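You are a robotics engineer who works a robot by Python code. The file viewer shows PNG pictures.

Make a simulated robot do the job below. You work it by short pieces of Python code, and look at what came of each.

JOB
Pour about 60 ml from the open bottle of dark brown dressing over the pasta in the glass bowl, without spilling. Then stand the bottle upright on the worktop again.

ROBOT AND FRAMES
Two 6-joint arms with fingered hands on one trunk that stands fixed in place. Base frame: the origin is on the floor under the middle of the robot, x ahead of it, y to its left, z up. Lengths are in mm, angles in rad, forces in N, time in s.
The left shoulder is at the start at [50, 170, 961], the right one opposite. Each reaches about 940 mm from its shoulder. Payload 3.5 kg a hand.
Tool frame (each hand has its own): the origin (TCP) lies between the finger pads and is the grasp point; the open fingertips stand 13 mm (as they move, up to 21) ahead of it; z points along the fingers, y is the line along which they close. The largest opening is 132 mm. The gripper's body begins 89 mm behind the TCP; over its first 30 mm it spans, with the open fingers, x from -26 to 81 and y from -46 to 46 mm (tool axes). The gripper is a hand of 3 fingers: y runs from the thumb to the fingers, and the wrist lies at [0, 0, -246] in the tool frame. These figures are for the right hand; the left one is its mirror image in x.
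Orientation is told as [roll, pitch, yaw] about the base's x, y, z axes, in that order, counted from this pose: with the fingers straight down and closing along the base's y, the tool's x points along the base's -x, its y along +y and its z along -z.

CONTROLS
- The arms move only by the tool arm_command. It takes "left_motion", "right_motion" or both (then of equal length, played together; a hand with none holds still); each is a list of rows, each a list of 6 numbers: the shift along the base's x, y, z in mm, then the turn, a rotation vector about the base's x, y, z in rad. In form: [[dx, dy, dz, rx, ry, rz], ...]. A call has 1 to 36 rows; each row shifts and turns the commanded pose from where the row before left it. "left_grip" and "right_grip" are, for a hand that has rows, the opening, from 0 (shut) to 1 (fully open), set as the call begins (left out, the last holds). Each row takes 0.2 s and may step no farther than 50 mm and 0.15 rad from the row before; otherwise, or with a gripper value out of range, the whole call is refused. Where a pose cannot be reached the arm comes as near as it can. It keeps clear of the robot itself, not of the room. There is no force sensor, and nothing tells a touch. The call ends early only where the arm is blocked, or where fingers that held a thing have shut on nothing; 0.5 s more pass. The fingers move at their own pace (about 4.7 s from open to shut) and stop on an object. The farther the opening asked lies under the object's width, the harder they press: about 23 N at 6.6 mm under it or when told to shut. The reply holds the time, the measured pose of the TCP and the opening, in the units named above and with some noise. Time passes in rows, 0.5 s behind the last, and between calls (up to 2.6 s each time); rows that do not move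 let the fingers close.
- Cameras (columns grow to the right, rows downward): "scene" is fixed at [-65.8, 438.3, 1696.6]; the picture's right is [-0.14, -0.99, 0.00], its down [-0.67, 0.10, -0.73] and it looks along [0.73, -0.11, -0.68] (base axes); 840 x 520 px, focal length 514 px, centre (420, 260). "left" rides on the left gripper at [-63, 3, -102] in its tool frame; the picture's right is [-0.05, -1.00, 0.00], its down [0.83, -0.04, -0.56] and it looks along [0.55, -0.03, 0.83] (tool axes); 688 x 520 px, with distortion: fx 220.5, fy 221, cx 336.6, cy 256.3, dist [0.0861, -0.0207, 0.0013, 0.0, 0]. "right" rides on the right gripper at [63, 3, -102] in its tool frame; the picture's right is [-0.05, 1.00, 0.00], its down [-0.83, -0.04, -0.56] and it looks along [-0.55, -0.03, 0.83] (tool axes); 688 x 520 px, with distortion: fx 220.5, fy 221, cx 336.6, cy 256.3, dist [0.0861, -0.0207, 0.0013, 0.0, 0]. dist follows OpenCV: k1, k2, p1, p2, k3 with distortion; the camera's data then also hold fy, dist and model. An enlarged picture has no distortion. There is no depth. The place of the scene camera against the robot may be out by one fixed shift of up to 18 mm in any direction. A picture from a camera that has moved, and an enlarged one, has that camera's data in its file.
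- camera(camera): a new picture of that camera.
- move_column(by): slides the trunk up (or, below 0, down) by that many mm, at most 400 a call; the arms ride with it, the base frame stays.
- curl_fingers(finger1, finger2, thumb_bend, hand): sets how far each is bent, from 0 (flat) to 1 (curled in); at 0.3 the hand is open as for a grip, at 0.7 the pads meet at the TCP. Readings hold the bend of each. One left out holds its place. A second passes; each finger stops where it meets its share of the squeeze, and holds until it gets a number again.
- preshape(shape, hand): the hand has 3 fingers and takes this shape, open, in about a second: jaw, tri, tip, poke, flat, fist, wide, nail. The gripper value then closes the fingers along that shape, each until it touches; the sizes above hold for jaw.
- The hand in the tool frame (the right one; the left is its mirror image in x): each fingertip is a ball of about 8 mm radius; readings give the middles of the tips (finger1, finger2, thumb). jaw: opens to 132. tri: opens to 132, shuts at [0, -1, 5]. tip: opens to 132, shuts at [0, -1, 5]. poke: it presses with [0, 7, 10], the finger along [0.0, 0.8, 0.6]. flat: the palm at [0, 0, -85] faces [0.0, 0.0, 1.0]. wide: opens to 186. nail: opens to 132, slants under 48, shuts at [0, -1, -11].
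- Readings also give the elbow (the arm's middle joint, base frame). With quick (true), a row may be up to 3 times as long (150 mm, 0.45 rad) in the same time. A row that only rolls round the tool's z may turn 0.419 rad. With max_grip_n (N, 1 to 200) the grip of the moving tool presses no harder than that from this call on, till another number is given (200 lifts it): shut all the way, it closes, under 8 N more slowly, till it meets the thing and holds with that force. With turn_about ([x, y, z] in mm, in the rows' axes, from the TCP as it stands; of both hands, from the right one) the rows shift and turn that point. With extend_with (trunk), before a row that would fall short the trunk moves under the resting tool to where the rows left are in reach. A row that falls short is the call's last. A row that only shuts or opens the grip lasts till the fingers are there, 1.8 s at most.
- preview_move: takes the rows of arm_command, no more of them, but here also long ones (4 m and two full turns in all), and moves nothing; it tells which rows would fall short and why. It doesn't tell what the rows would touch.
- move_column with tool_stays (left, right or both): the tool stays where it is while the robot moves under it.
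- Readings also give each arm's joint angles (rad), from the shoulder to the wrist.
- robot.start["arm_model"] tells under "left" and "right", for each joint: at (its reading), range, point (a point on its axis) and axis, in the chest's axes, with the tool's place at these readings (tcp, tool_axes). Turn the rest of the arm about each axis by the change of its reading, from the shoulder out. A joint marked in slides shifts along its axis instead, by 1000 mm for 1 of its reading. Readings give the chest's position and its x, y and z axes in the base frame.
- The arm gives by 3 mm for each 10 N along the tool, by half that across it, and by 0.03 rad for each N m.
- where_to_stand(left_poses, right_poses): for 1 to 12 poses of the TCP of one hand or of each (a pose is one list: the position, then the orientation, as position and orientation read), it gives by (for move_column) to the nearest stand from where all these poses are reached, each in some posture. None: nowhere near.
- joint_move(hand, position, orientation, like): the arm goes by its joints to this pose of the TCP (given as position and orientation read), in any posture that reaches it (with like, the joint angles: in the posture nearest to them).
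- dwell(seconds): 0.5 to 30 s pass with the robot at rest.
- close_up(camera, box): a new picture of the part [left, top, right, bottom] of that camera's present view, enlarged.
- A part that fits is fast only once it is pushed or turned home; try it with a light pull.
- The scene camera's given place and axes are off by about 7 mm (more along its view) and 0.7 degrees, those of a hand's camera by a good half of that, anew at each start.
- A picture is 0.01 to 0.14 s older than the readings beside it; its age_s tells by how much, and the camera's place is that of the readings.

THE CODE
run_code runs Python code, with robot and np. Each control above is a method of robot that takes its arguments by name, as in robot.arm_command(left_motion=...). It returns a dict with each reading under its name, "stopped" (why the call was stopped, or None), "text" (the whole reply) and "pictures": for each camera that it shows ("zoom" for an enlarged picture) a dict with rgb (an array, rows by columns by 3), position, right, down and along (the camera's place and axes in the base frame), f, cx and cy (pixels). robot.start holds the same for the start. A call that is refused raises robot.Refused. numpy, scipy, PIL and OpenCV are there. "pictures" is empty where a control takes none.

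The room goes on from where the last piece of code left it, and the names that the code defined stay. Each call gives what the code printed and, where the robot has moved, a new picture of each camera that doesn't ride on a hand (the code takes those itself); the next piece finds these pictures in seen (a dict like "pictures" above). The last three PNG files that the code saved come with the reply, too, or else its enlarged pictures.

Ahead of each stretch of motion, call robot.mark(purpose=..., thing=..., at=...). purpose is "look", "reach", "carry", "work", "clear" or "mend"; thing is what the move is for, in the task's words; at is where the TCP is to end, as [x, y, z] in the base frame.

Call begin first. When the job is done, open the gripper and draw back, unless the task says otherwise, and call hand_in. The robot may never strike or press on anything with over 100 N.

Request:
begin()

```text
The code runs in /workdir/runs/start0.
time: 0.0
left_position: [427.7, 72.8, 507.2]
left_orientation: [0.001, 0.001, 0.0]
left_opening: 131.6
left_shape: jaw
left_bend: [0.3, 0.3, 0.3]
left_fingertips: [[-12.4, 73.7, 5.8], [11.5, 73.6, 5.7], [0.3, -74.6, 4.0]]
left_joint angles: [-0.25, 1.084, 0.0, 0.023, 0.0, -1.084, 1.82]
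left_elbow: [344.0, 96.8, 802.7]
right_position: [441.1, -170.3, 893.3]
right_orientation: [0.001, 0.002, 0.0]
right_opening: 131.8
right_shape: jaw
right_bend: [0.3, 0.3, 0.3]
right_fingertips: [[10.8, 74.1, 4.9], [-12.2, 74.1, 5.0], [-0.4, -74.6, 3.9]]
right_joint angles: [0.0, 2.002, 0.0, 0.01, 0.0, -2.002, -1.571]
right_elbow: [347.6, -173.5, 1098.4]
trunk travel left (down, up): [-446.0, 264.0]
chest position: [-1.1, -0.0, 959.7]
chest axes: [[1.0, 0.0, 0.0001], [0.0, 1.0, 0.0001], [-0.0001, -0.0001, 1.0]]
at 0 s; pictures: scene
```

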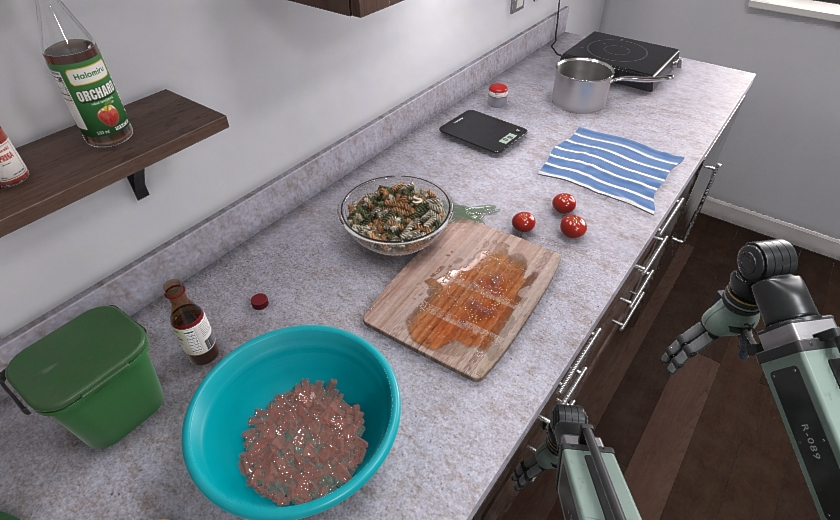

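```python
import json
from PIL import Image
print({k:v for k,v in robot.start.items() if k not in ('pictures','text')})
p=robot.start['pictures']['scene']
print({k:v for k,v in p.items() if k!='rgb'})
z1=robot.close_up(camera='scene',box=[140,265,280,375])
z2=robot.close_up(camera='scene',box=[325,160,475,270])
print(z1['text'])
print({k:v for k,v in z1['pictures']['zoom'].items() if k!='rgb'}, z1['pictures']['zoom']['rgb'].shape)
```

```text
{'stopped': None, 'time': 0.0, 'left_position': [427.7, 72.8, 507.2], 'left_orientation': [0.001, 0.001, 0.0], 'left_opening': 131.6, 'left_shape': 'jaw', 'left_bend': [0.3, 0.3, 0.3], 'left_fingertips': [[-12.4, 73.7, 5.8], [11.5, 73.6, 5.7], [0.3, -74.6, 4.0]], 'left_joint angles': [-0.25, 1.084, 0.0, 0.023, 0.0, -1.084, 1.82], 'left_elbow': [344.0, 96.8, 802.7], 'right_position': [441.1, -170.3, 893.3], 'right_orientation': [0.001, 0.002, 0.0], 'right_opening': 131.8, 'right_shape': 'jaw', 'right_bend': [0.3, 0.3, 0.3], 'right_fingertips': [[10.8, 74.1, 4.9], [-12.2, 74.1, 5.0], [-0.4, -74.6, 3.9]], 'right_joint angles': [0.0, 2.002, 0.0, 0.01, 0.0, -2.002, -1.571], 'right_elbow': [347.6, -173.5, 1098.4], 'trunk travel left (down, up)': [-446.0, 264.0], 'chest position': [-1.1, -0.0, 959.7], 'chest axes': [[1.0, 0.0, 0.0001], [0.0, 1.0, 0.0001], [-0.0001, -0.0001, 1.0]], 'arm_model': {'left': {'at': [-0.24993, 1.08437, 0.00017, 0.02182, 0.0, -1.08437, 1.82073], 'range': [[-1.8675, 1.8675], [0.66323, 2.40855], [0.0, 0.0], [0.0, 0.27925], [-2.86234, 2.86234], [-2.00713, 2.00713], [-3.00197, 3.00197]], 'point': [[50.1, 170.1, -129.3], [50.1, 170.1, 0.7], [307.0, 104.5, -139.6], [342.9, 95.3, -159.2], [342.9, 95.3, -159.2], [428.5, 73.5, -205.9], [428.5, 73.5, -270.9]], 'axis': [[0.0001, 0.0001, 1.0], [-0.2474, -0.9689, 0.0001], [0.0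, 0.0, 0.0], [0.8565, -0.2187, -0.4676], [-0.8565, 0.2187, 0.4676], [-0.2474, -0.9689, 0.0001], [0.0001, 0.0001, 1.0]], 'slides': [False, False, False, True, False, False, False], 'tcp': [428.5, 73.4, -452.3], 'tool_axes': [[-1.0, 0.0001, 0.0001], [0.0001, 1.0, -0.0001], [-0.0001, -0.0001, -1.0]]}, 'right': {'at': [0.0, 2.00207, 0.0, 0.00995, 0.0, -2.00207, -1.5708], 'range': [[-1.8675, 1.8675], [0.66323, 2.40855], [0.0, 0.0], [0.0, 0.27925], [-2.86234, 2.86234], [-2.00713, 2.00713], [-3.00197, 3.00197]], 'point': [[50.1, -169.9, -129.3], [50.1, -169.9, 0.7], [322.6, -169.9, 126.1], [349.8, -169.9, 138.6], [349.8, -169.9, 138.6], [440.7, -169.9, 180.4], [440.7, -169.9, 115.4]], 'axis': [[-0.0001, -0.0001, -1.0], [0.0, -1.0, 0.0001], [0.0, 0.0, 0.0], [0.9085, 0.0, 0.418], [0.9085, 0.0, 0.418], [-0.0001, -1.0, 0.0001], [-0.0001, -0.0001, -1.0]], 'slides': [False, False, False, True, False, False, False], 'tcp': [440.7, -169.9, -65.9], 'tool_axes': [[-1.0, 0.0001, 0.0001], [0.0001, 1.0, -0.0001], [-0.0001, -0.0001, -1.0]]}}}
{'position': array([ -65.8,  438.3, 1696.6]), 'right': array([-0.1439, -0.9896,  0.    ]), 'down': array([-0.6726,  0.0978, -0.7335]), 'along': array([ 0.7259, -0.1056, -0.6797]), 'f': 514.0, 'cx': 420.0, 'cy': 260.0, 'age_s': 0.076}
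4.73 times; it has an f, cx and cy of its own
{'position': array([ -65.8,  438.3, 1696.6]), 'right': array([-0.1439, -0.9896,  0.    ]), 'down': array([-0.6726,  0.0978, -0.7335]), 'along': array([ 0.7259, -0.1056, -0.6797]), 'f': 2429.7, 'cx': 1412.7, 'cy': -23.6, 'age_s': 0.076} (520, 840, 3)
at 0 s; pictures: 002_zoom.png, 003_zoom.png
```

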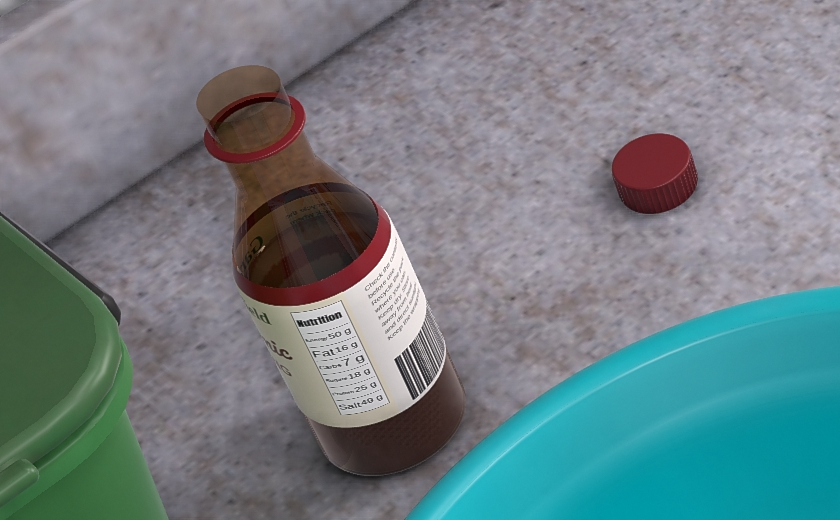

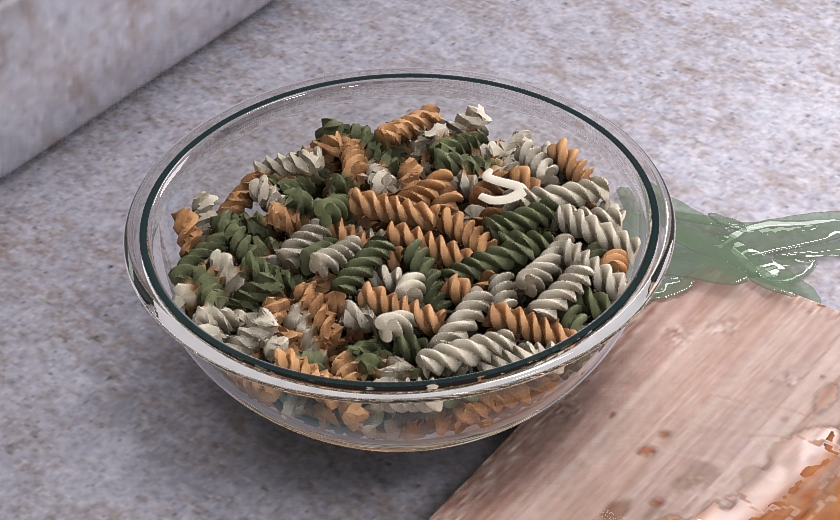

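```python
L0=robot.camera(camera='left')['pictures']['left']
R0=robot.camera(camera='right')['pictures']['right']
Image.fromarray(L0['rgb']).save('L0.png');Image.fromarray(R0['rgb']).save('R0.png')
for q in (L0,R0): print({k:v for k,v in q.items() if k!='rgb'})
S0=robot.start['pictures']['scene']
Image.fromarray(S0['rgb']).resize((1680,1040),Image.LANCZOS).save('S0.png')
```

```text
{'position': array([491.7,  75.8, 609.9]), 'right': array([ 0.0528, -0.9987, -0.001 ]), 'down': array([-0.83  , -0.0444,  0.556 ]), 'along': array([-0.5553, -0.0285, -0.8311]), 'f': 220.5, 'cx': 336.6, 'cy': 256.3, 'fy': 221.0, 'dist': array([ 0.0861, -0.0207,  0.0013,  0.    ,  0.    ]), 'model': 'radial', 'age_s': 0.074}
{'position': array([ 377.6, -165.4,  994.8]), 'right': array([5.210e-02, 9.986e-01, 9.000e-04]), 'down': array([ 0.8307, -0.0438,  0.5549]), 'along': array([ 0.5542, -0.0281, -0.832 ]), 'f': 220.5, 'cx': 336.6, 'cy': 256.3, 'fy': 221.0, 'dist': array([ 0.0861, -0.0207,  0.0013,  0.    ,  0.    ]), 'model': 'radial', 'age_s': 0.082}
at 0 s; pictures: L0.png, R0.png, S0.png
```

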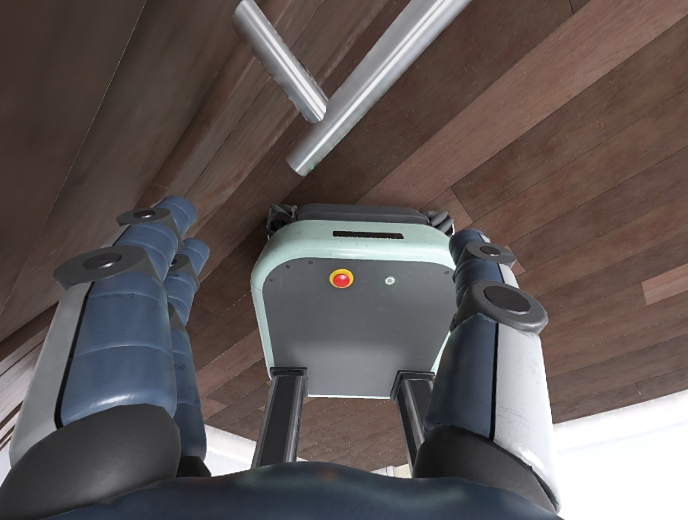

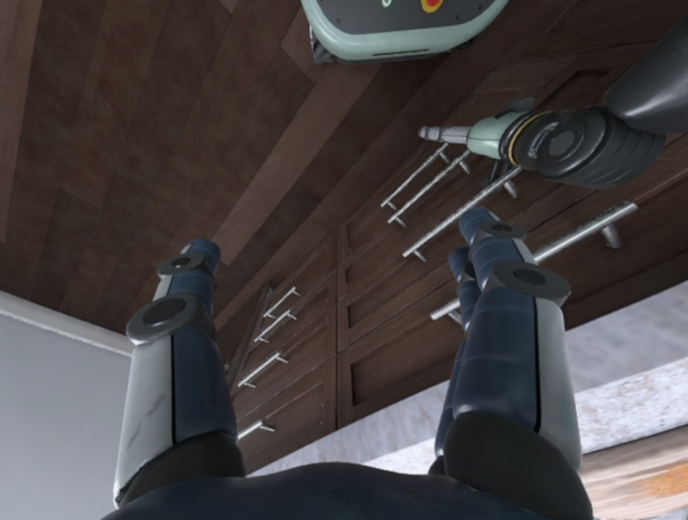

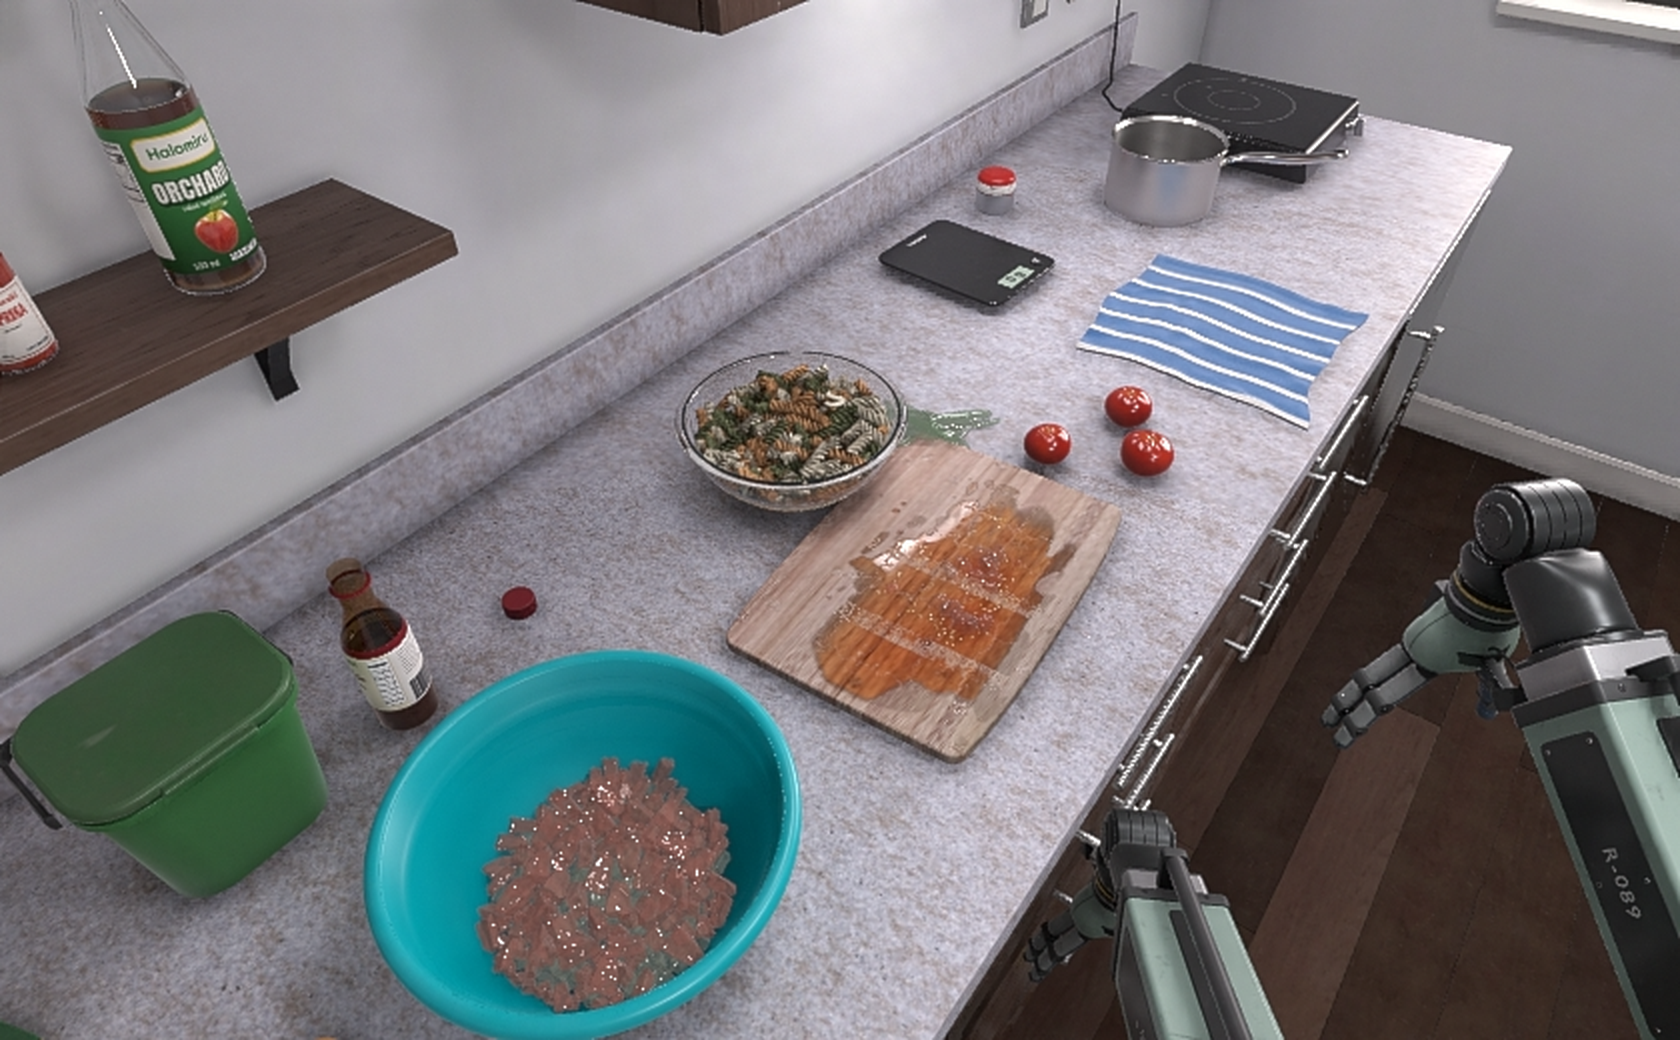

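```python
import cv2
def ray(p,u,v):
    if 'dist' in p and p.get('dist') is not None:
        K=np.array([[p['f'],0,p['cx']],[0,p.get('fy',p['f']),p['cy']],[0,0,1]])
        xy=cv2.undistortPointsIter(np.array([[[u,v]]],float),K,np.array(p['dist'],float),None,None,(3,100,1e-9))[0,0]
    else:
        xy=[(u-p['cx'])/p['f'],(v-p['cy'])/p['f']]
    d=np.array(p['right'])*xy[0]+np.array(p['down'])*xy[1]+np.array(p['along'])
    return d/np.linalg.norm(d)
def onz(p,u,v,z):
    d=ray(p,u,v);o=np.array(p['position']);return o+d*(z-o[2])/d[2]
def proj(p,P):
    P=np.atleast_2d(np.array(P,float))-np.array(p['position'])
    x=P@np.array(p['right']);y=P@np.array(p['down']);z=P@np.array(p['along'])
    x=x/z;y=y/z
    if 'dist' in p and p.get('dist') is not None:
        k1,k2,p1,p2,k3=p['dist'];r2=x*x+y*y;f=1+k1*r2+k2*r2*r2
        x,y=x*f+2*p1*x*y+p2*(r2+2*x*x),y*f+p1*(r2+2*y*y)+2*p2*x*y
    return np.stack([p['f']*x+p['cx'],p.get('fy',p['f'])*y+p['cy']],1)
def zoom(cam,box,name=None):
    z=robot.close_up(camera=cam,box=box)['pictures']['zoom']
    if name: Image.fromarray(z['rgb']).save(name)
    return z
Za=zoom('right',[220,370,460,510],'Za.png')
Zb=zoom('right',[548,280,688,500],'Zb.png')
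Zc=zoom('scene',[440,340,620,520],'Zc.png')
```

```text
at 0 s; pictures: Za.png, Zb.png, Zc.png
```

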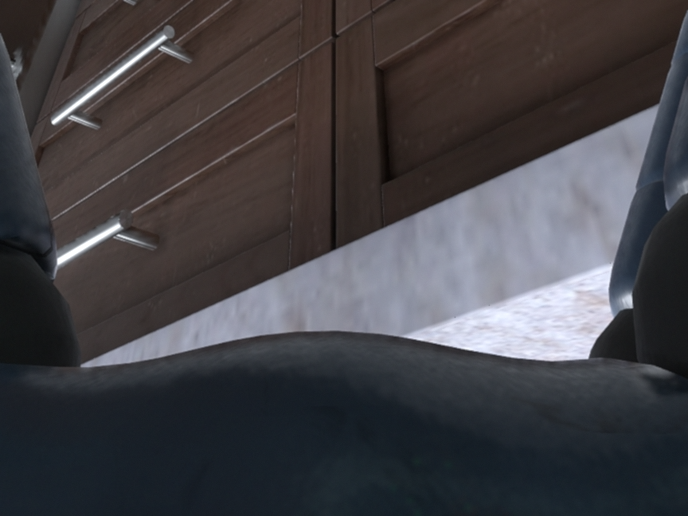

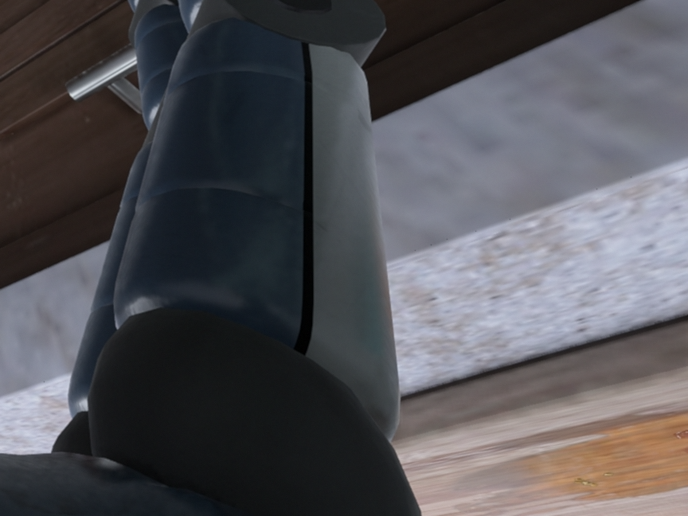

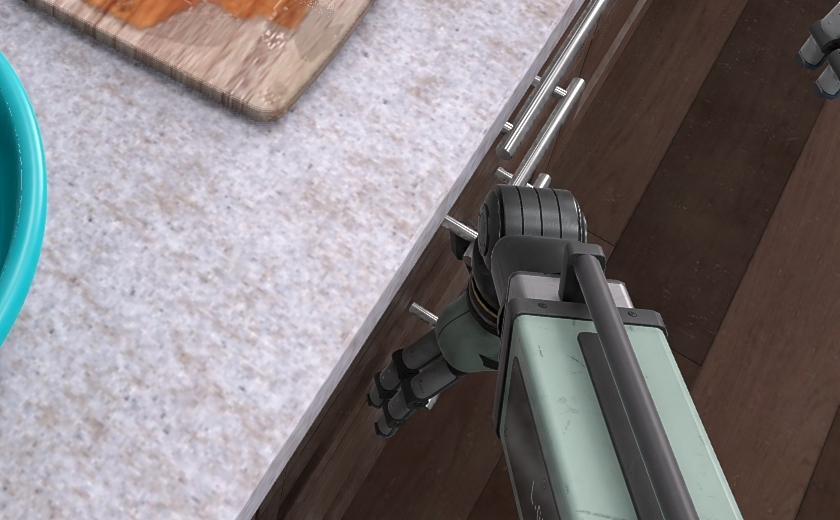

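```python
np.set_printoptions(precision=1,suppress=True)
for z in (860,880,900,915,930):
    a=onz(Zc,236,518,z);b=onz(Zc,574,0,z);c=onz(S0,755,74,z)
    d=(c-a)/np.linalg.norm(c-a);n=np.array([-d[1],d[0],0])
    pts=[onz(Za,410,335,z),onz(Za,610,264,z),onz(Zb,390,261,z),onz(Zb,686,158,z)]
    print(z,a,b,c,np.round(d,3).tolist(),[(round((q-a)@n,1)) for q in pts+[b]])
for z in (860,880,900):
    print(z,'bottle',onz(z1['pictures']['zoom'],388,412,z),'bowl',onz(z2['pictures']['zoom'],400,230,z+80),'teal',onz(S0,292,420,z+120))
```

```text
860 [231.9 322.4 860. ] [540.7  11.7 860. ] [ 1702.2 -1148.9   860. ] [0.707, -0.707, 0.0] [np.float64(134.4), np.float64(134.2), np.float64(135.0), np.float64(136.4), np.float64(-1.3)]
880 [224.8 325.2 880. ] [526.2  21.9 880. ] [ 1660. -1111.   880.] [0.707, -0.707, 0.0] [np.float64(81.6), np.float64(81.5), np.float64(82.2), np.float64(83.4), np.float64(-1.2)]
900 [217.7 327.9 900. ] [511.7  32.1 900. ] [ 1617.7 -1073.    900. ] [0.707, -0.707, 0.0] [np.float64(28.9), np.float64(28.8), np.float64(29.3), np.float64(30.3), np.float64(-1.2)]
915 [212.4 330.  915. ] [500.8  39.7 915. ] [ 1586.  -1044.6   915. ] [0.707, -0.707, 0.0] [np.float64(-10.6), np.float64(-10.8), np.float64(-10.3), np.float64(-9.4), np.float64(-1.2)]
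930 [207.  332.1 930. ] [489.9  47.4 930. ] [ 1554.3 -1016.1   930. ] [0.707, -0.707, 0.0] [np.float64(-50.2), np.float64(-50.3), np.float64(-49.9), np.float64(-49.2), np.float64(-1.1)]
860 bottle [621.1 777.9 860. ] bowl [932.1 352.5 940. ] teal [370.1 573.5 980. ]
880 bottle [604.6 769.8 880. ] bowl [905.8 354.8 960. ] teal [ 358.   569.7 1000. ]
900 bottle [588.2 761.7 900. ] bowl [879.4 357.1 980. ] teal [ 345.8  565.9 1020. ]
at 0 s; pictures: none, as the robot has not moved
```

```python
ZT=911
Zb1=zoom('scene',[150,272,220,330],'Zb1.png')
Zb2=zoom('scene',[155,310,235,370],'Zb2.png')
Zt=zoom('scene',[170,315,410,520],'Zt.png')
for q in (Zb1,Zb2,Zt): print(q['f'],q['cx'],q['cy'])
```

```text
4608.0 2526.9 -107.6
4454.4 2370.0 -433.3
1303.7 749.8 -139.5
at 0 s; pictures: Zb1.png, Zb2.png, Zt.png
```

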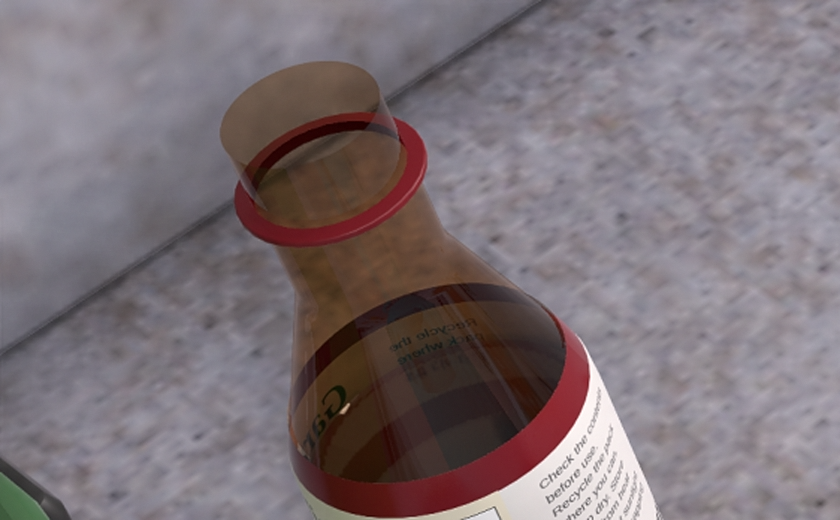

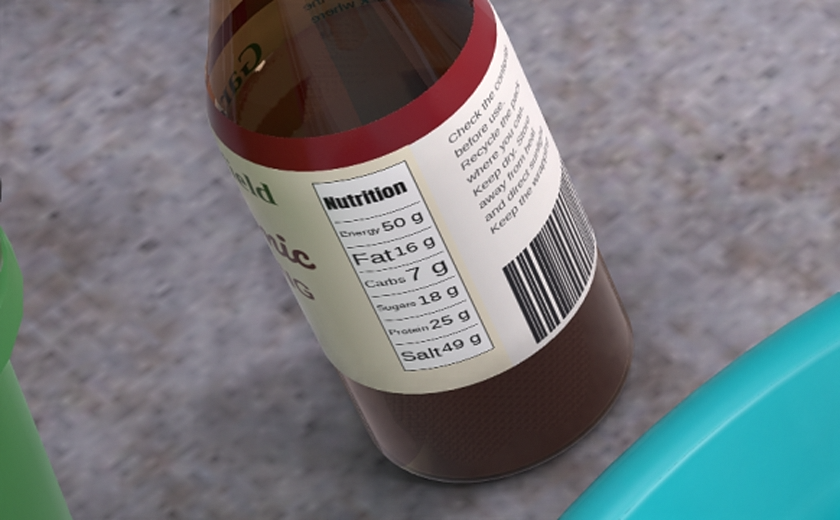

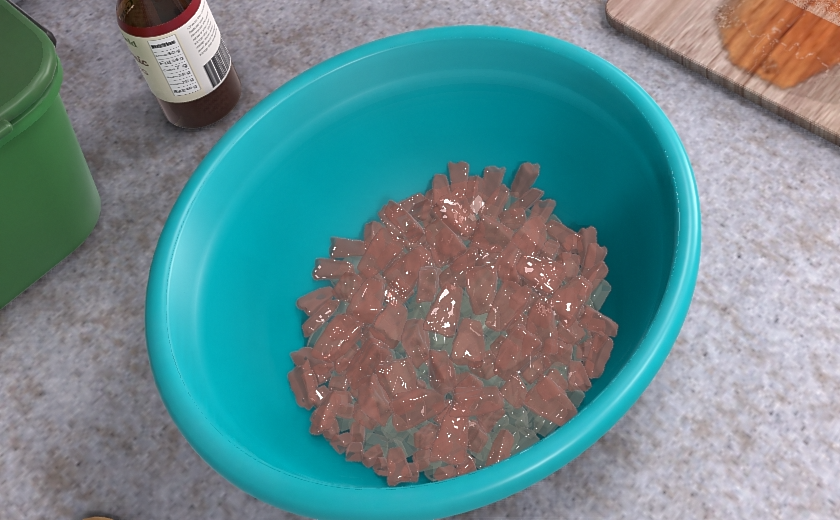

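```python
from scipy.optimize import least_squares
def fitc(pts):
    pts=np.array(pts)[:,:2];A=np.c_[2*pts,np.ones(len(pts))];s=np.linalg.lstsq(A,(pts**2).sum(1),rcond=None)[0]
    r=np.sqrt(s[2]+s[0]**2+s[1]**2);return s[:2],r,np.std(np.linalg.norm(pts-s[:2],axis=1)-r)
rings={
'base':[(Zb2,[(385,455),(420,477),(470,484),(520,474),(570,448),(610,405),(629,365)])],
'lab0':[(Zb2,[(345,372),(375,388),(420,394),(470,386),(520,363),(565,324),(590,285),(597,255)])],
'lab1':[(Zb1,[(290,430),(305,458),(340,477),(390,482),(440,473),(490,450),(535,415),(560,375),(565,345),(545,305),(510,286),(470,283),(420,290),(370,308),(320,345),(297,375)])],
'ring':[(Zb1,[(234,205),(245,232),(275,245),(310,246),(350,237),(390,216),(418,187),(427,158),(420,135),(400,119)])],
'top':[(Zb1,[(220,132),(228,105),(255,80),(290,65),(325,61),(355,66),(377,85),(380,100),(225,150)])],
}
def ringpts(k,z): return np.array([onz(p,u,v,z) for p,l in rings[k] for u,v in l])
c0,r0,e=fitc(ringpts('base',ZT+2));print('base',c0,r0,e)
cam=S0['position']
for k in rings:
    c,r,e=fitc(ringpts(k,ZT))
    d=c-cam[:2];s=np.linalg.norm(c0-cam[:2])/np.linalg.norm(d)
    print(k,'az',np.degrees(np.arctan2(d[1],d[0])).round(2),'h',(cam[2]-(cam[2]-ZT)*s-ZT).round(1),'r',(r*s).round(1),e.round(2))
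teal=[(146,310),(160,235),(205,160),(280,88),(380,40),(480,25),(570,42),(640,90),(688,160),(702,230),(685,320),(630,410),(550,478),(260,500),(190,440),(155,370)]
for h in (80,100,120,140,160):
    print('teal',h,fitc([onz(Zt,u,v,ZT+h) for u,v in teal]))
Zg=z2['pictures']['zoom']
gl=[(124,240),(140,185),(200,120),(290,82),(400,68),(510,82),(600,120),(660,175),(676,225),(660,285),(600,342),(500,386),(380,402),(270,383),(180,335),(135,285)]
for h in (60,70,80,90,100):
    print('glass',h,fitc([onz(Zg,u,v,ZT+h) for u,v in gl]))
# wall foot
for u,v in ((170,300),(330,190),(540,55)): 
    q=onz(S0,u,v,ZT);print(q,(q[0]+q[1])*.7071)
q=onz(Zb1,2,356,ZT);print(q,(q[0]+q[1])*.7071)
q=onz(Zg,2,180,ZT);print(q,(q[0]+q[1])*.7071)
print('cap',onz(S0,260,304,ZT))
print('board',[onz(S0,u,v,ZT+15) for u,v in ((363,318),(479,377),(562,253),(455,216))])
```

```text
base [572.9 753.9] 26.772326613946646 0.18841151671490758
base az 26.29 h 2.0 r 26.8 0.19
lab0 az 26.26 h 34.8 r 28.0 0.21
lab1 az 26.29 h 114.0 r 25.4 0.22
ring az 26.31 h 170.2 r 17.0 0.18
top az 26.32 h 187.5 r 13.7 0.25
teal 80 (array([382.8, 568.1]), np.float64(164.88469935491523), np.float64(1.3327505951649563))
teal 100 (array([370.1, 564.4]), np.float64(160.21109676549216), np.float64(1.2949742177509456))
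teal 120 (array([357.4, 560.7]), np.float64(155.5374941760677), np.float64(1.2571978403369948))
teal 140 (array([344.7, 557. ]), np.float64(150.86389158664036), np.float64(1.2194214629230018))
teal 160 (array([332. , 553.3]), np.float64(146.1902889972159), np.float64(1.181645085509036))
glass 60 (array([899.2, 355.4]), np.float64(135.43733906458124), np.float64(1.2250739830561828))
glass 70 (array([885.9, 356.6]), np.float64(133.57078257250652), np.float64(1.208190383510167))
glass 80 (array([872.6, 357.7]), np.float64(131.70422608043575), np.float64(1.191306783964198))
glass 90 (array([859.3, 358.9]), np.float64(129.83766958836915), np.float64(1.1744231844182034))
glass 100 (array([846., 360.]), np.float64(127.9711130962997), np.float64(1.1575395848722316))
[727. 847. 911.] 1113.0090341051603
[1076.  512.  911.] 1122.8374324206632
[1883.3 -323.9  911. ] 1102.6451438376962
[702.7 903.8 911. ] 1135.9469066076297
[1046.5  559.7  911. ] 1135.7482144555004
cap [688.7 661.4 911. ]
board [array([607.3, 453.6, 926. ]), array([440.5, 259.1, 926. ]), array([734.3,   0.7, 926. ]), array([900.6, 211.8, 926. ])]
at 0 s; pictures: none, as the robot has not moved
```

```python
def gam(im,g=0.5,k=1.0): return (np.clip((im/255.)*k,0,1)**g*255).astype(np.uint8)
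def avgzoom(cam,box,n=6):
    zs=[robot.close_up(camera=cam,box=box)['pictures']['zoom'] for i in range(n)]
    z=dict(zs[0]);z['rgb']=np.mean([q['rgb'] for q in zs],0);return z
Zm=avgzoom('scene',[150,274,235,368])
im=gam(Zm['rgb'],0.55,1.8).copy()
Image.fromarray(im).crop((150,0,700,520)).resize((1100,1040),Image.LANCZOS).save('a.png')
def circ(c,r,z,n=90):
    t=np.linspace(0,2*np.pi,n);return np.c_[c[0]+r*np.cos(t),c[1]+r*np.sin(t),np.full(n,z)]
big=cv2.resize(im,None,fx=2,fy=2,interpolation=cv2.INTER_CUBIC)
for h,r,col in ((80,27,(0,255,0)),(90,27,(0,255,255)),(100,27,(255,255,0))):
    for u,v in proj(Zm,circ(c0,r,ZT+h)): cv2.circle(big,(int(u*2),int(v*2)),1,col,-1)
Image.fromarray(big[:,300:1400]).save('b.png')
print('bin foot',[onz(S0,u,v,ZT) for u,v in ((163,400),(100,447))])
for h in (140,170,200): print('lid',h,[onz(S0,u,v,ZT+h) for u,v in ((147,338),(110,306),(8,370),(42,412))])
def onwall(p,u,v,D):
    d=ray(p,u,v);o=p['position'];n=np.array([.7071,.7071,0]);return o+d*(D-o@n)/(d@n)
q=onwall(S0,166,89,1155);print('shelf back',q)
for u,v in ((227,116),(0,222)):
    w=onz(S0,u,v,q[2]);print(w,(w[0]+w[1])*.7071)
q=onwall(S0,290,0,1155);print('cab',q,onz(S0,360,17,q[2]))
```

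```text
bin foot [array([483.2, 809.7, 911. ]), array([407.9, 891.5, 911. ])]
lid 140 [array([ 505.7,  793.2, 1051. ]), array([ 586. ,  871.4, 1051. ]), array([ 472.3,  985. , 1051. ]), array([ 389.9,  907.1, 1051. ])]
lid 170 [array([ 479.2,  776.7, 1081. ]), array([ 555.7,  851.3, 1081. ]), array([ 447.3,  959.6, 1081. ]), array([ 368.7,  885.3, 1081. ])]
lid 200 [array([ 452.6,  760.2, 1111. ]), array([ 525.4,  831.1, 1111. ]), array([ 422.3,  934.2, 1111. ]), array([ 347.5,  863.5, 1111. ])]
shelf back [ 872.6  760.9 1296.1]
[ 752.1  639.8 1296.1] 984.1874797185171
[ 506.1  883.8 1296.1] 982.8521396260094
cab [1094.9  538.5 1371.6] [ 969.5  402.9 1371.6]
at 0 s; pictures: a.png, b.png
```

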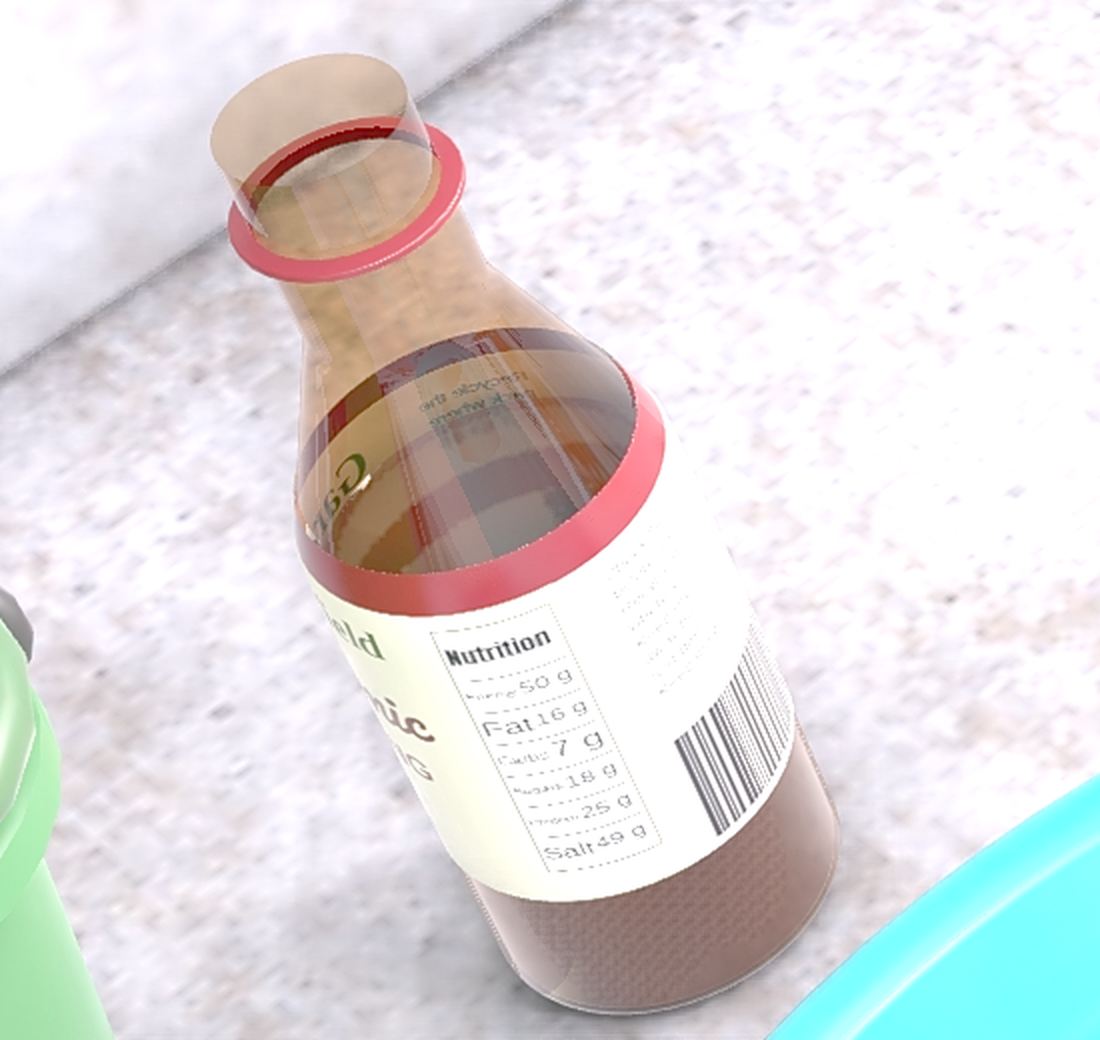

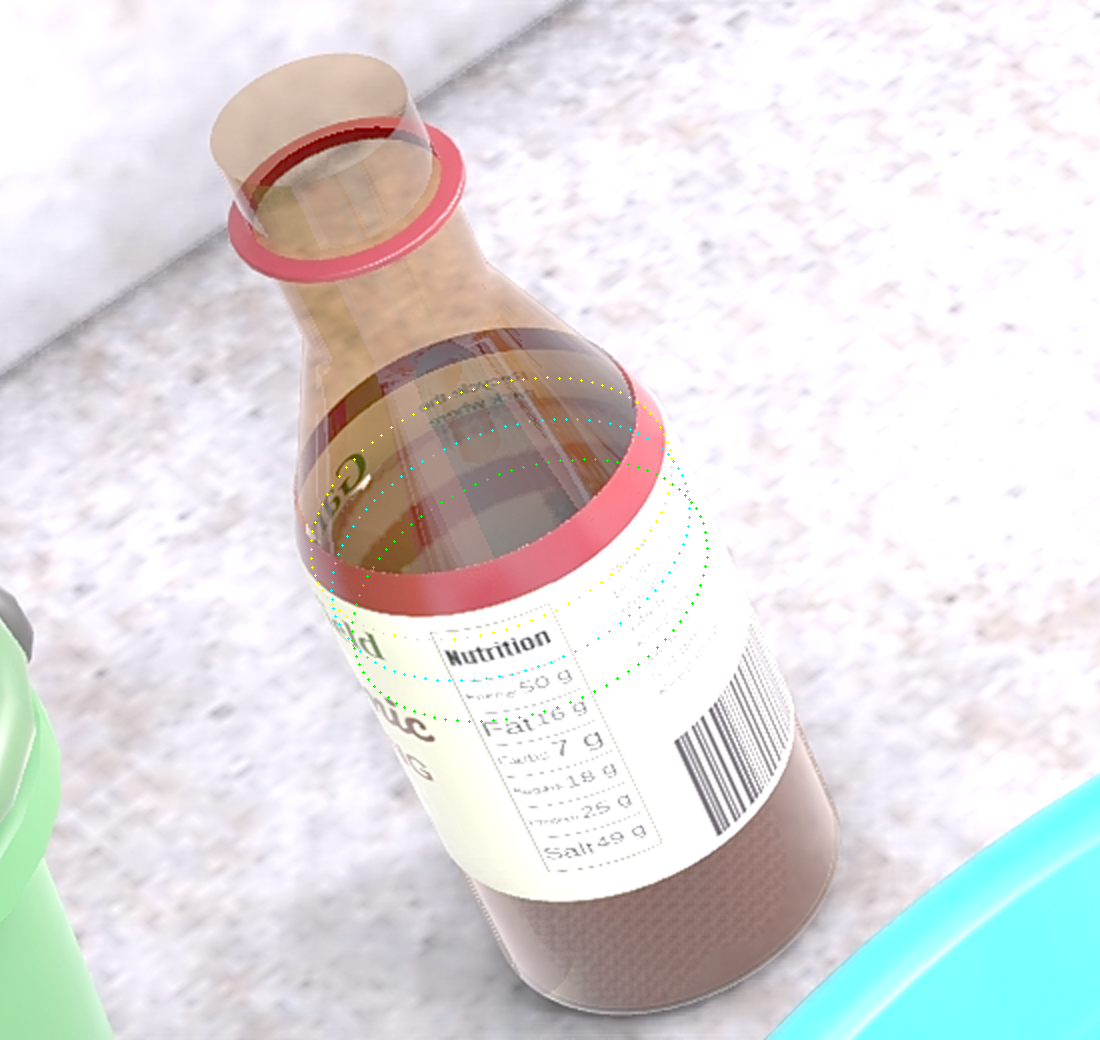

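```python
from scipy.spatial.transform import Rotation as Rot, Slerp
np.set_printoptions(precision=2,suppress=True,linewidth=150)
AM=robot.start['arm_model']['left']
R_0=np.diag([-1.,1,-1])
def o2R(o): return Rot.from_euler('xyz',o).as_matrix()@R_0
def R2o(R): return Rot.from_matrix(R@R_0.T).as_euler('xyz')
def fk(q,chz):
    p=np.array(AM['tcp'],float);R=R_0.copy()
    for i in range(6,-1,-1):
        a=np.array(AM['axis'][i],float)
        if not a.any(): continue
        a/=np.linalg.norm(a);d=q[i]-AM['at'][i]
        if AM['slides'][i]: p=p+a*d*1000
        else:
            M=Rot.from_rotvec(a*d).as_matrix();o=np.array(AM['point'][i]);p=o+M@(p-o);R=M@R
    return p+np.array([-1.1,0,chz]),R
def ik(p,R,q0,chz):
    idx=[0,1,3,4,5,6]
    def f(x):
        q=np.zeros(7);q[idx]=x;pp,RR=fk(q,chz)
        return np.r_[(pp-p)/300,Rot.from_matrix(RR@R.T).as_rotvec()]
    s=least_squares(f,np.array(q0)[idx]);q=np.zeros(7);q[idx]=s.x;return q
def Rside(psi,al):
    return o2R([0,-np.radians(90-al),np.radians(psi)])
q_s=np.array(robot.start['left_joint angles'])
for psi in (75,85,95):
  for al in (20,25):
    R=Rside(psi,al);p=np.r_[c0,ZT+72]+R[:,2]*8
    q=ik(p,R,[0.5,1.4,0,.2,-1,-.9,1.0],1220);print(psi,al,q,p-246*R[:,2])
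def tri(obs):
    A=np.zeros((3,3));b=np.zeros(3)
    for p,u,v in obs:
        d=ray(p,u,v);M=np.eye(3)-np.outer(d,d);A+=M;b+=M@p['position']
    X=np.linalg.solve(A,b)
    return X,[round(float(np.linalg.norm(np.cross(X-p['position'],ray(p,u,v)))),1) for p,u,v in obs]
for nm,ob in (('top handle left end',[(Zc,503,152),(R0,634,206)]),):
    X,e=tri(ob);print(nm,X,e,(X[0]+X[1])*.7071)
Zh=zoom('right',[370,80,650,280],'a.png')
```

```text
75 20 [ 0.67  1.31  0.    0.19 -1.33 -0.62  3.1 ] [ 515.03  537.84 1064.4 ]
75 25 [ 0.68  1.35  0.    0.2  -1.14 -0.63  2.92] [ 517.09  545.51 1083.58]
85 20 [ 0.62  1.32  0.    0.22 -1.32 -0.83  3.16] [ 553.42  531.07 1064.4 ]
85 25 [ 0.63  1.36  0.    0.22 -1.17 -0.83  3.04] [ 554.12  538.98 1083.58]
95 20 [ 0.59  1.34  0.    0.25 -1.3  -1.03  3.21] [ 592.41  531.07 1064.4 ]
95 25 [ 0.6   1.37  0.    0.25 -1.18 -1.03  3.12] [ 591.72  538.98 1083.58]
top handle left end [464.84  80.63 802.92] [2.2, 2.2] 385.70586933639277
at 0 s; pictures: a.png
```

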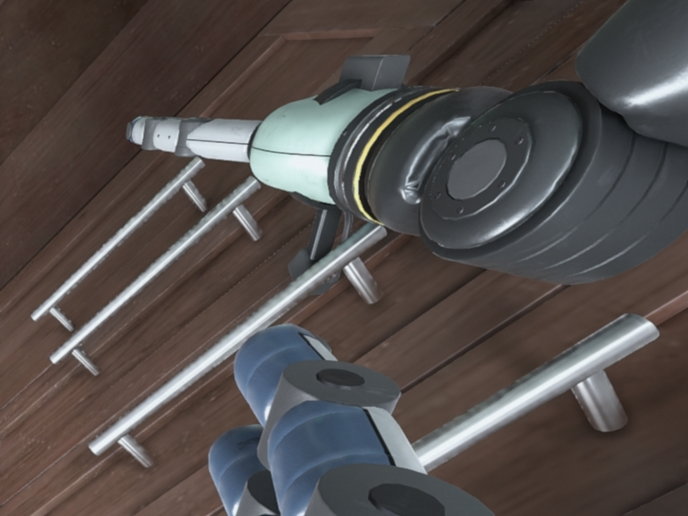

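```python
from scipy.interpolate import CubicSpline, PchipInterpolator
print('pile',onz(Zt,452,322,ZT+25),onz(Zt,452,322,ZT+40))
cmdP=np.array(robot.start['left_position'],float);cmdR=o2R([0,0,0])
def rows_for(poses,P=None,R=None):
    P=cmdP if P is None else P;R=cmdR if R is None else R;rows=[]
    for p,r in poses:
        rows.append(np.r_[p-P,Rot.from_matrix(r@R.T).as_rotvec()].tolist());P,R=p,r
    return rows
def show(r):
    print('t',r['time'],'stopped',r['stopped'],'pos',r['left_position'],'ori',r['left_orientation'],'open',r['left_opening'],'q',r['left_joint angles'],'chest',r['chest position'])
def go(poses,quiet=False,**kw):
    global cmdP,cmdR,last
    last=robot.arm_command(left_motion=rows_for(poses),**kw)
    cmdP,cmdR=np.array(poses[-1][0],float),poses[-1][1]
    if not quiet or last['stopped']: show(last)
    return last
def ease(n):
    t=np.arange(1,n+1)/n;return (1-np.cos(np.pi*t))/2
tgt=np.array([390,-3,507.])
poses=[(cmdP+(tgt-cmdP)*s,cmdR) for s in ease(5)]
pv=robot.preview_move(left_motion=rows_for(poses));print(pv['text'])
robot.mark(purpose='reach',thing='bottle of dark brown dressing',at=tgt.tolist())
r=go(poses,left_grip=0.76)
print(r['text'])
```

```text
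pile [355.79 563.86 936.  ] [347.48 561.39 951.  ]
every row is in reach
left fingertips at the last pose, as now bent (base frame): [[403.0, 72.0, 503.0], [379.0, 72.0, 503.0], [391.0, -77.0, 504.0]]
t 1.6 stopped None pos [389.0, -3.6, 508.1] ori [0.003, 0.001, 0.0] open 96.7 q [-0.469, 1.077, 0.0, 0.012, -0.002, -1.077, 2.042] chest [-1.1, -0.1, 959.7]
time: 1.6
left_position: [389.0, -3.6, 508.1]
left_orientation: [0.003, 0.001, 0.0]
left_opening: 96.7
left_shape: jaw
left_bend: [0.4, 0.4, 0.41]
left_fingertips: [[-12.2, 58.0, 5.0], [12.0, 57.2, 5.9], [0.6, -59.4, 3.2]]
left_joint angles: [-0.469, 1.077, 0.0, 0.012, -0.002, -1.077, 2.042]
left_elbow: [312.0, 36.9, 804.1]
right_position: [440.9, -170.5, 893.7]
right_orientation: [0.001, 0.002, 0.0]
right_opening: 131.8
right_shape: jaw
right_bend: [0.3, 0.3, 0.3]
right_fingertips: [[10.8, 74.1, 4.9], [-12.2, 74.1, 5.0], [-0.4, -74.6, 3.9]]
right_joint angles: [0.0, 2.004, 0.0, 0.01, 0.0, -2.004, -1.571]
right_elbow: [347.6, -173.5, 1098.4]
left joints allow a turn about the tool's z of: [5.061, -0.873]
trunk travel left (down, up): [-446.0, 264.0]
chest position: [-1.1, -0.1, 959.7]
chest axes: [[1.0, 0.0, 0.0001], [0.0, 1.0, 0.0002], [-0.0001, -0.0002, 1.0]]
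at 2 s; pictures: scene
```

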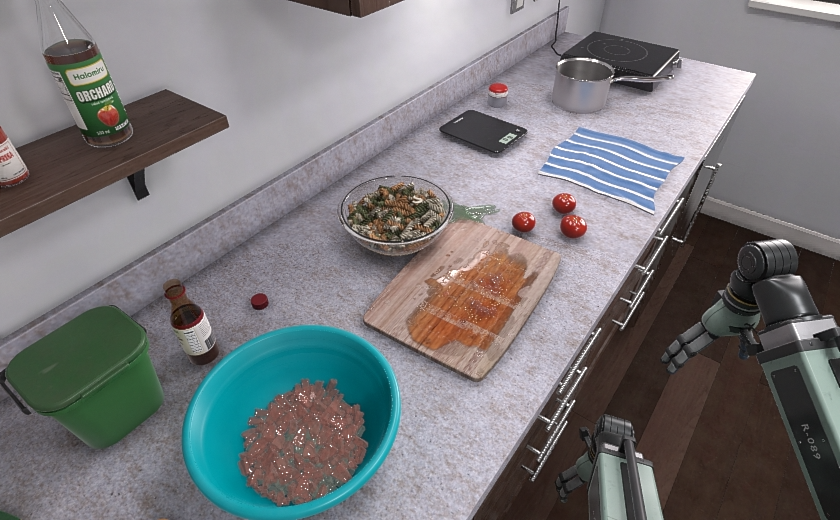

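```python
robot.mark(purpose='reach',thing='bottle of dark brown dressing',at=[390,-3,762])
r=robot.move_column(by=255);show(r);print(r['right_position'],r['trunk travel left (down, up)'])
CH=r['chest position'][2]
cmdP=np.array(r['left_position'],float)
def hand_pts(op=98):
    P=[]
    for z,y in ((13,op/2+18),(-20,op/2+22),(-50,op/2+18),(-85,50),(-138,46)):
        for x in (-28,28):
            for s in (-1,1): P.append([x,s*y,z])
    for z in (-125,-89):
        for y in (-20,20): P.append([-83,y,z])
    for z in (-160,-200,-246,-280):
        for a in np.arange(8)*np.pi/4: P.append([52*np.cos(a),52*np.sin(a),z])
    return np.array(P,float)
def path(W,ts,n,easing=True):
    W=np.array(W,float);cs=CubicSpline(ts,W,bc_type='clamped')
    X=cs(np.linspace(ts[0],ts[-1],n+1)[1:]);return [(x[:3],Rside(x[3],x[4])) for x in X]
W=[[*cmdP,0,90],[428,2,880,6,88],[478,62,980,22,77],[555,205,1042,40,54],[603,350,1060,52,37]]
poses=path(W,[0,1.2,2.1,3.1,4.5],22)
q=np.array(r['left_joint angles'])
for (p,R),row in zip(poses,rows_for(poses)):
    q=ik(p,R,q,CH);H=p+hand_pts()@R.T
    dn=384-(H[:,0]+H[:,1])*.7071;dz=H[:,2]-ZT
    cl=np.where((dn>0)&(dz>0),np.hypot(dn,dz),np.maximum(dn,dz)).min()
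    print(p.round(),q,round(q[3]*1000),'clear',cl.round(),'step',np.linalg.norm(row[:3]).round(),np.linalg.norm(row[3:]).round(3),(p-246*R[:,2]).round())
print(robot.preview_move(left_motion=rows_for(poses))['text'])
```

```text
t 5.5 stopped None pos [389.3, -2.6, 763.0] ori [0.001, 0.001, 0.0] open 99.0 q [-0.471, 1.082, 0.0, 0.01, 0.0, -1.082, 2.04] chest [-0.1, -0.8, 1212.6]
[440.3, -170.3, 1149.4] [-701.0, 9.0]
[391.  -3. 768.] [-0.47  1.09  0.    0.01  0.   -1.09  2.04] 12 clear 37.0 step 5.0 0.002 [ 391.   -3. 1014.]
[395.  -4. 782.] [-0.47  1.13  0.    0.01  0.   -1.13  2.04] 9 clear 34.0 step 15.0 0.006 [ 395.   -4. 1028.]
[402.  -5. 803.] [-0.46  1.18  0.    0.01 -0.   -1.17  2.05] 6 clear 29.0 step 22.0 0.012 [ 401.   -5. 1049.]
[410.  -4. 828.] [-0.45  1.24  0.    0.   -0.   -1.23  2.06] 3 clear 24.0 step 27.0 0.021 [ 408.   -4. 1074.]
[419.  -2. 856.] [-0.44  1.3   0.   -0.   -0.01 -1.29  2.08] -1 clear 21.0 step 29.0 0.032 [ 415.   -2. 1102.]
[429.   3. 884.] [-0.43  1.37  0.   -0.   -0.02 -1.34  2.11] -4 clear 13.0 step 30.0 0.045 [ 420.    2. 1129.]
[439.  11. 910.] [-0.41  1.43  0.   -0.01 -0.04 -1.38  2.15] -8 clear 3.0 step 29.0 0.06 [ 424.    8. 1155.]
[450.  22. 933.] [-0.39  1.49  0.   -0.01 -0.06 -1.4   2.19] -12 clear 12.0 step 29.0 0.072 [ 425.   16. 1178.]
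[461.  37. 955.] [-0.36  1.54  0.   -0.02 -0.09 -1.42  2.24] -16 clear 35.0 step 29.0 0.083 [ 426.   26. 1199.]
[474.  56. 975.] [-0.34  1.58  0.   -0.02 -0.14 -1.42  2.28] -20 clear 46.0 step 30.0 0.092 [ 427.   38. 1216.]
[489.  80. 993.] [-0.31  1.61  0.   -0.02 -0.19 -1.41  2.32] -23 clear 61.0 step 33.0 0.1 [ 427.   51. 1229.]
[ 505.  107. 1008.] [-0.27  1.63  0.   -0.03 -0.25 -1.38  2.36] -25 clear 75.0 step 35.0 0.106 [ 429.   65. 1238.]
[ 521.  136. 1021.] [-0.23  1.65  0.   -0.03 -0.32 -1.34  2.4 ] -25 clear 86.0 step 36.0 0.108 [ 432.   79. 1243.]
[ 538.  168. 1032.] [-0.19  1.65  0.   -0.02 -0.4  -1.29  2.44] -24 clear 96.0 step 37.0 0.107 [ 437.   94. 1244.]
[ 553.  200. 1041.] [-0.15  1.64  0.   -0.02 -0.47 -1.24  2.48] -20 clear 103.0 step 37.0 0.101 [ 443.  110. 1242.]
[ 566.  232. 1048.] [-0.11  1.63  0.   -0.02 -0.54 -1.19  2.52] -16 clear 109.0 step 35.0 0.093 [ 450.  126. 1237.]
[ 577.  263. 1053.] [-0.07  1.61  0.   -0.01 -0.61 -1.14  2.55] -10 clear 113.0 step 33.0 0.082 [ 458.  143. 1231.]
[ 587.  291. 1056.] [-0.03  1.6   0.   -0.   -0.67 -1.1   2.59] -3 clear 116.0 step 30.0 0.07 [ 466.  158. 1225.]
[ 594.  315. 1058.] [ 0.01  1.58  0.    0.   -0.72 -1.06  2.62] 3 clear 117.0 step 25.0 0.057 [ 472.  173. 1218.]
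[ 599.  333. 1059.] [ 0.03  1.57  0.    0.01 -0.76 -1.03  2.64] 8 clear 118.0 step 19.0 0.042 [ 477.  184. 1213.]
[ 602.  346. 1060.] [ 0.05  1.56  0.    0.01 -0.78 -1.01  2.66] 12 clear 119.0 step 13.0 0.026 [ 481.  192. 1209.]
[ 603.  350. 1060.] [ 0.06  1.56  0.    0.01 -0.79 -1.01  2.66] 14 clear 119.0 step 4.0 0.009 [ 482.  195. 1208.]
left hand would fall short: row 5, 6, 7, 8, 9, 10, 11, 12, 13, 14, 16 (row 5: joint 3 at its end (1 is at the shoulder); short by 19.0 mm and 0.017 rad; another posture of the arm reaches the last pose; with extend_with the robot looks for a place from which the rows are in reach)
left fingertips at the last pose, as now bent (base frame): [[564.0, 395.0, 1068.0], [557.0, 383.0, 1048.0], [651.0, 316.0, 1059.0]]
at 6 s; pictures: scene
```

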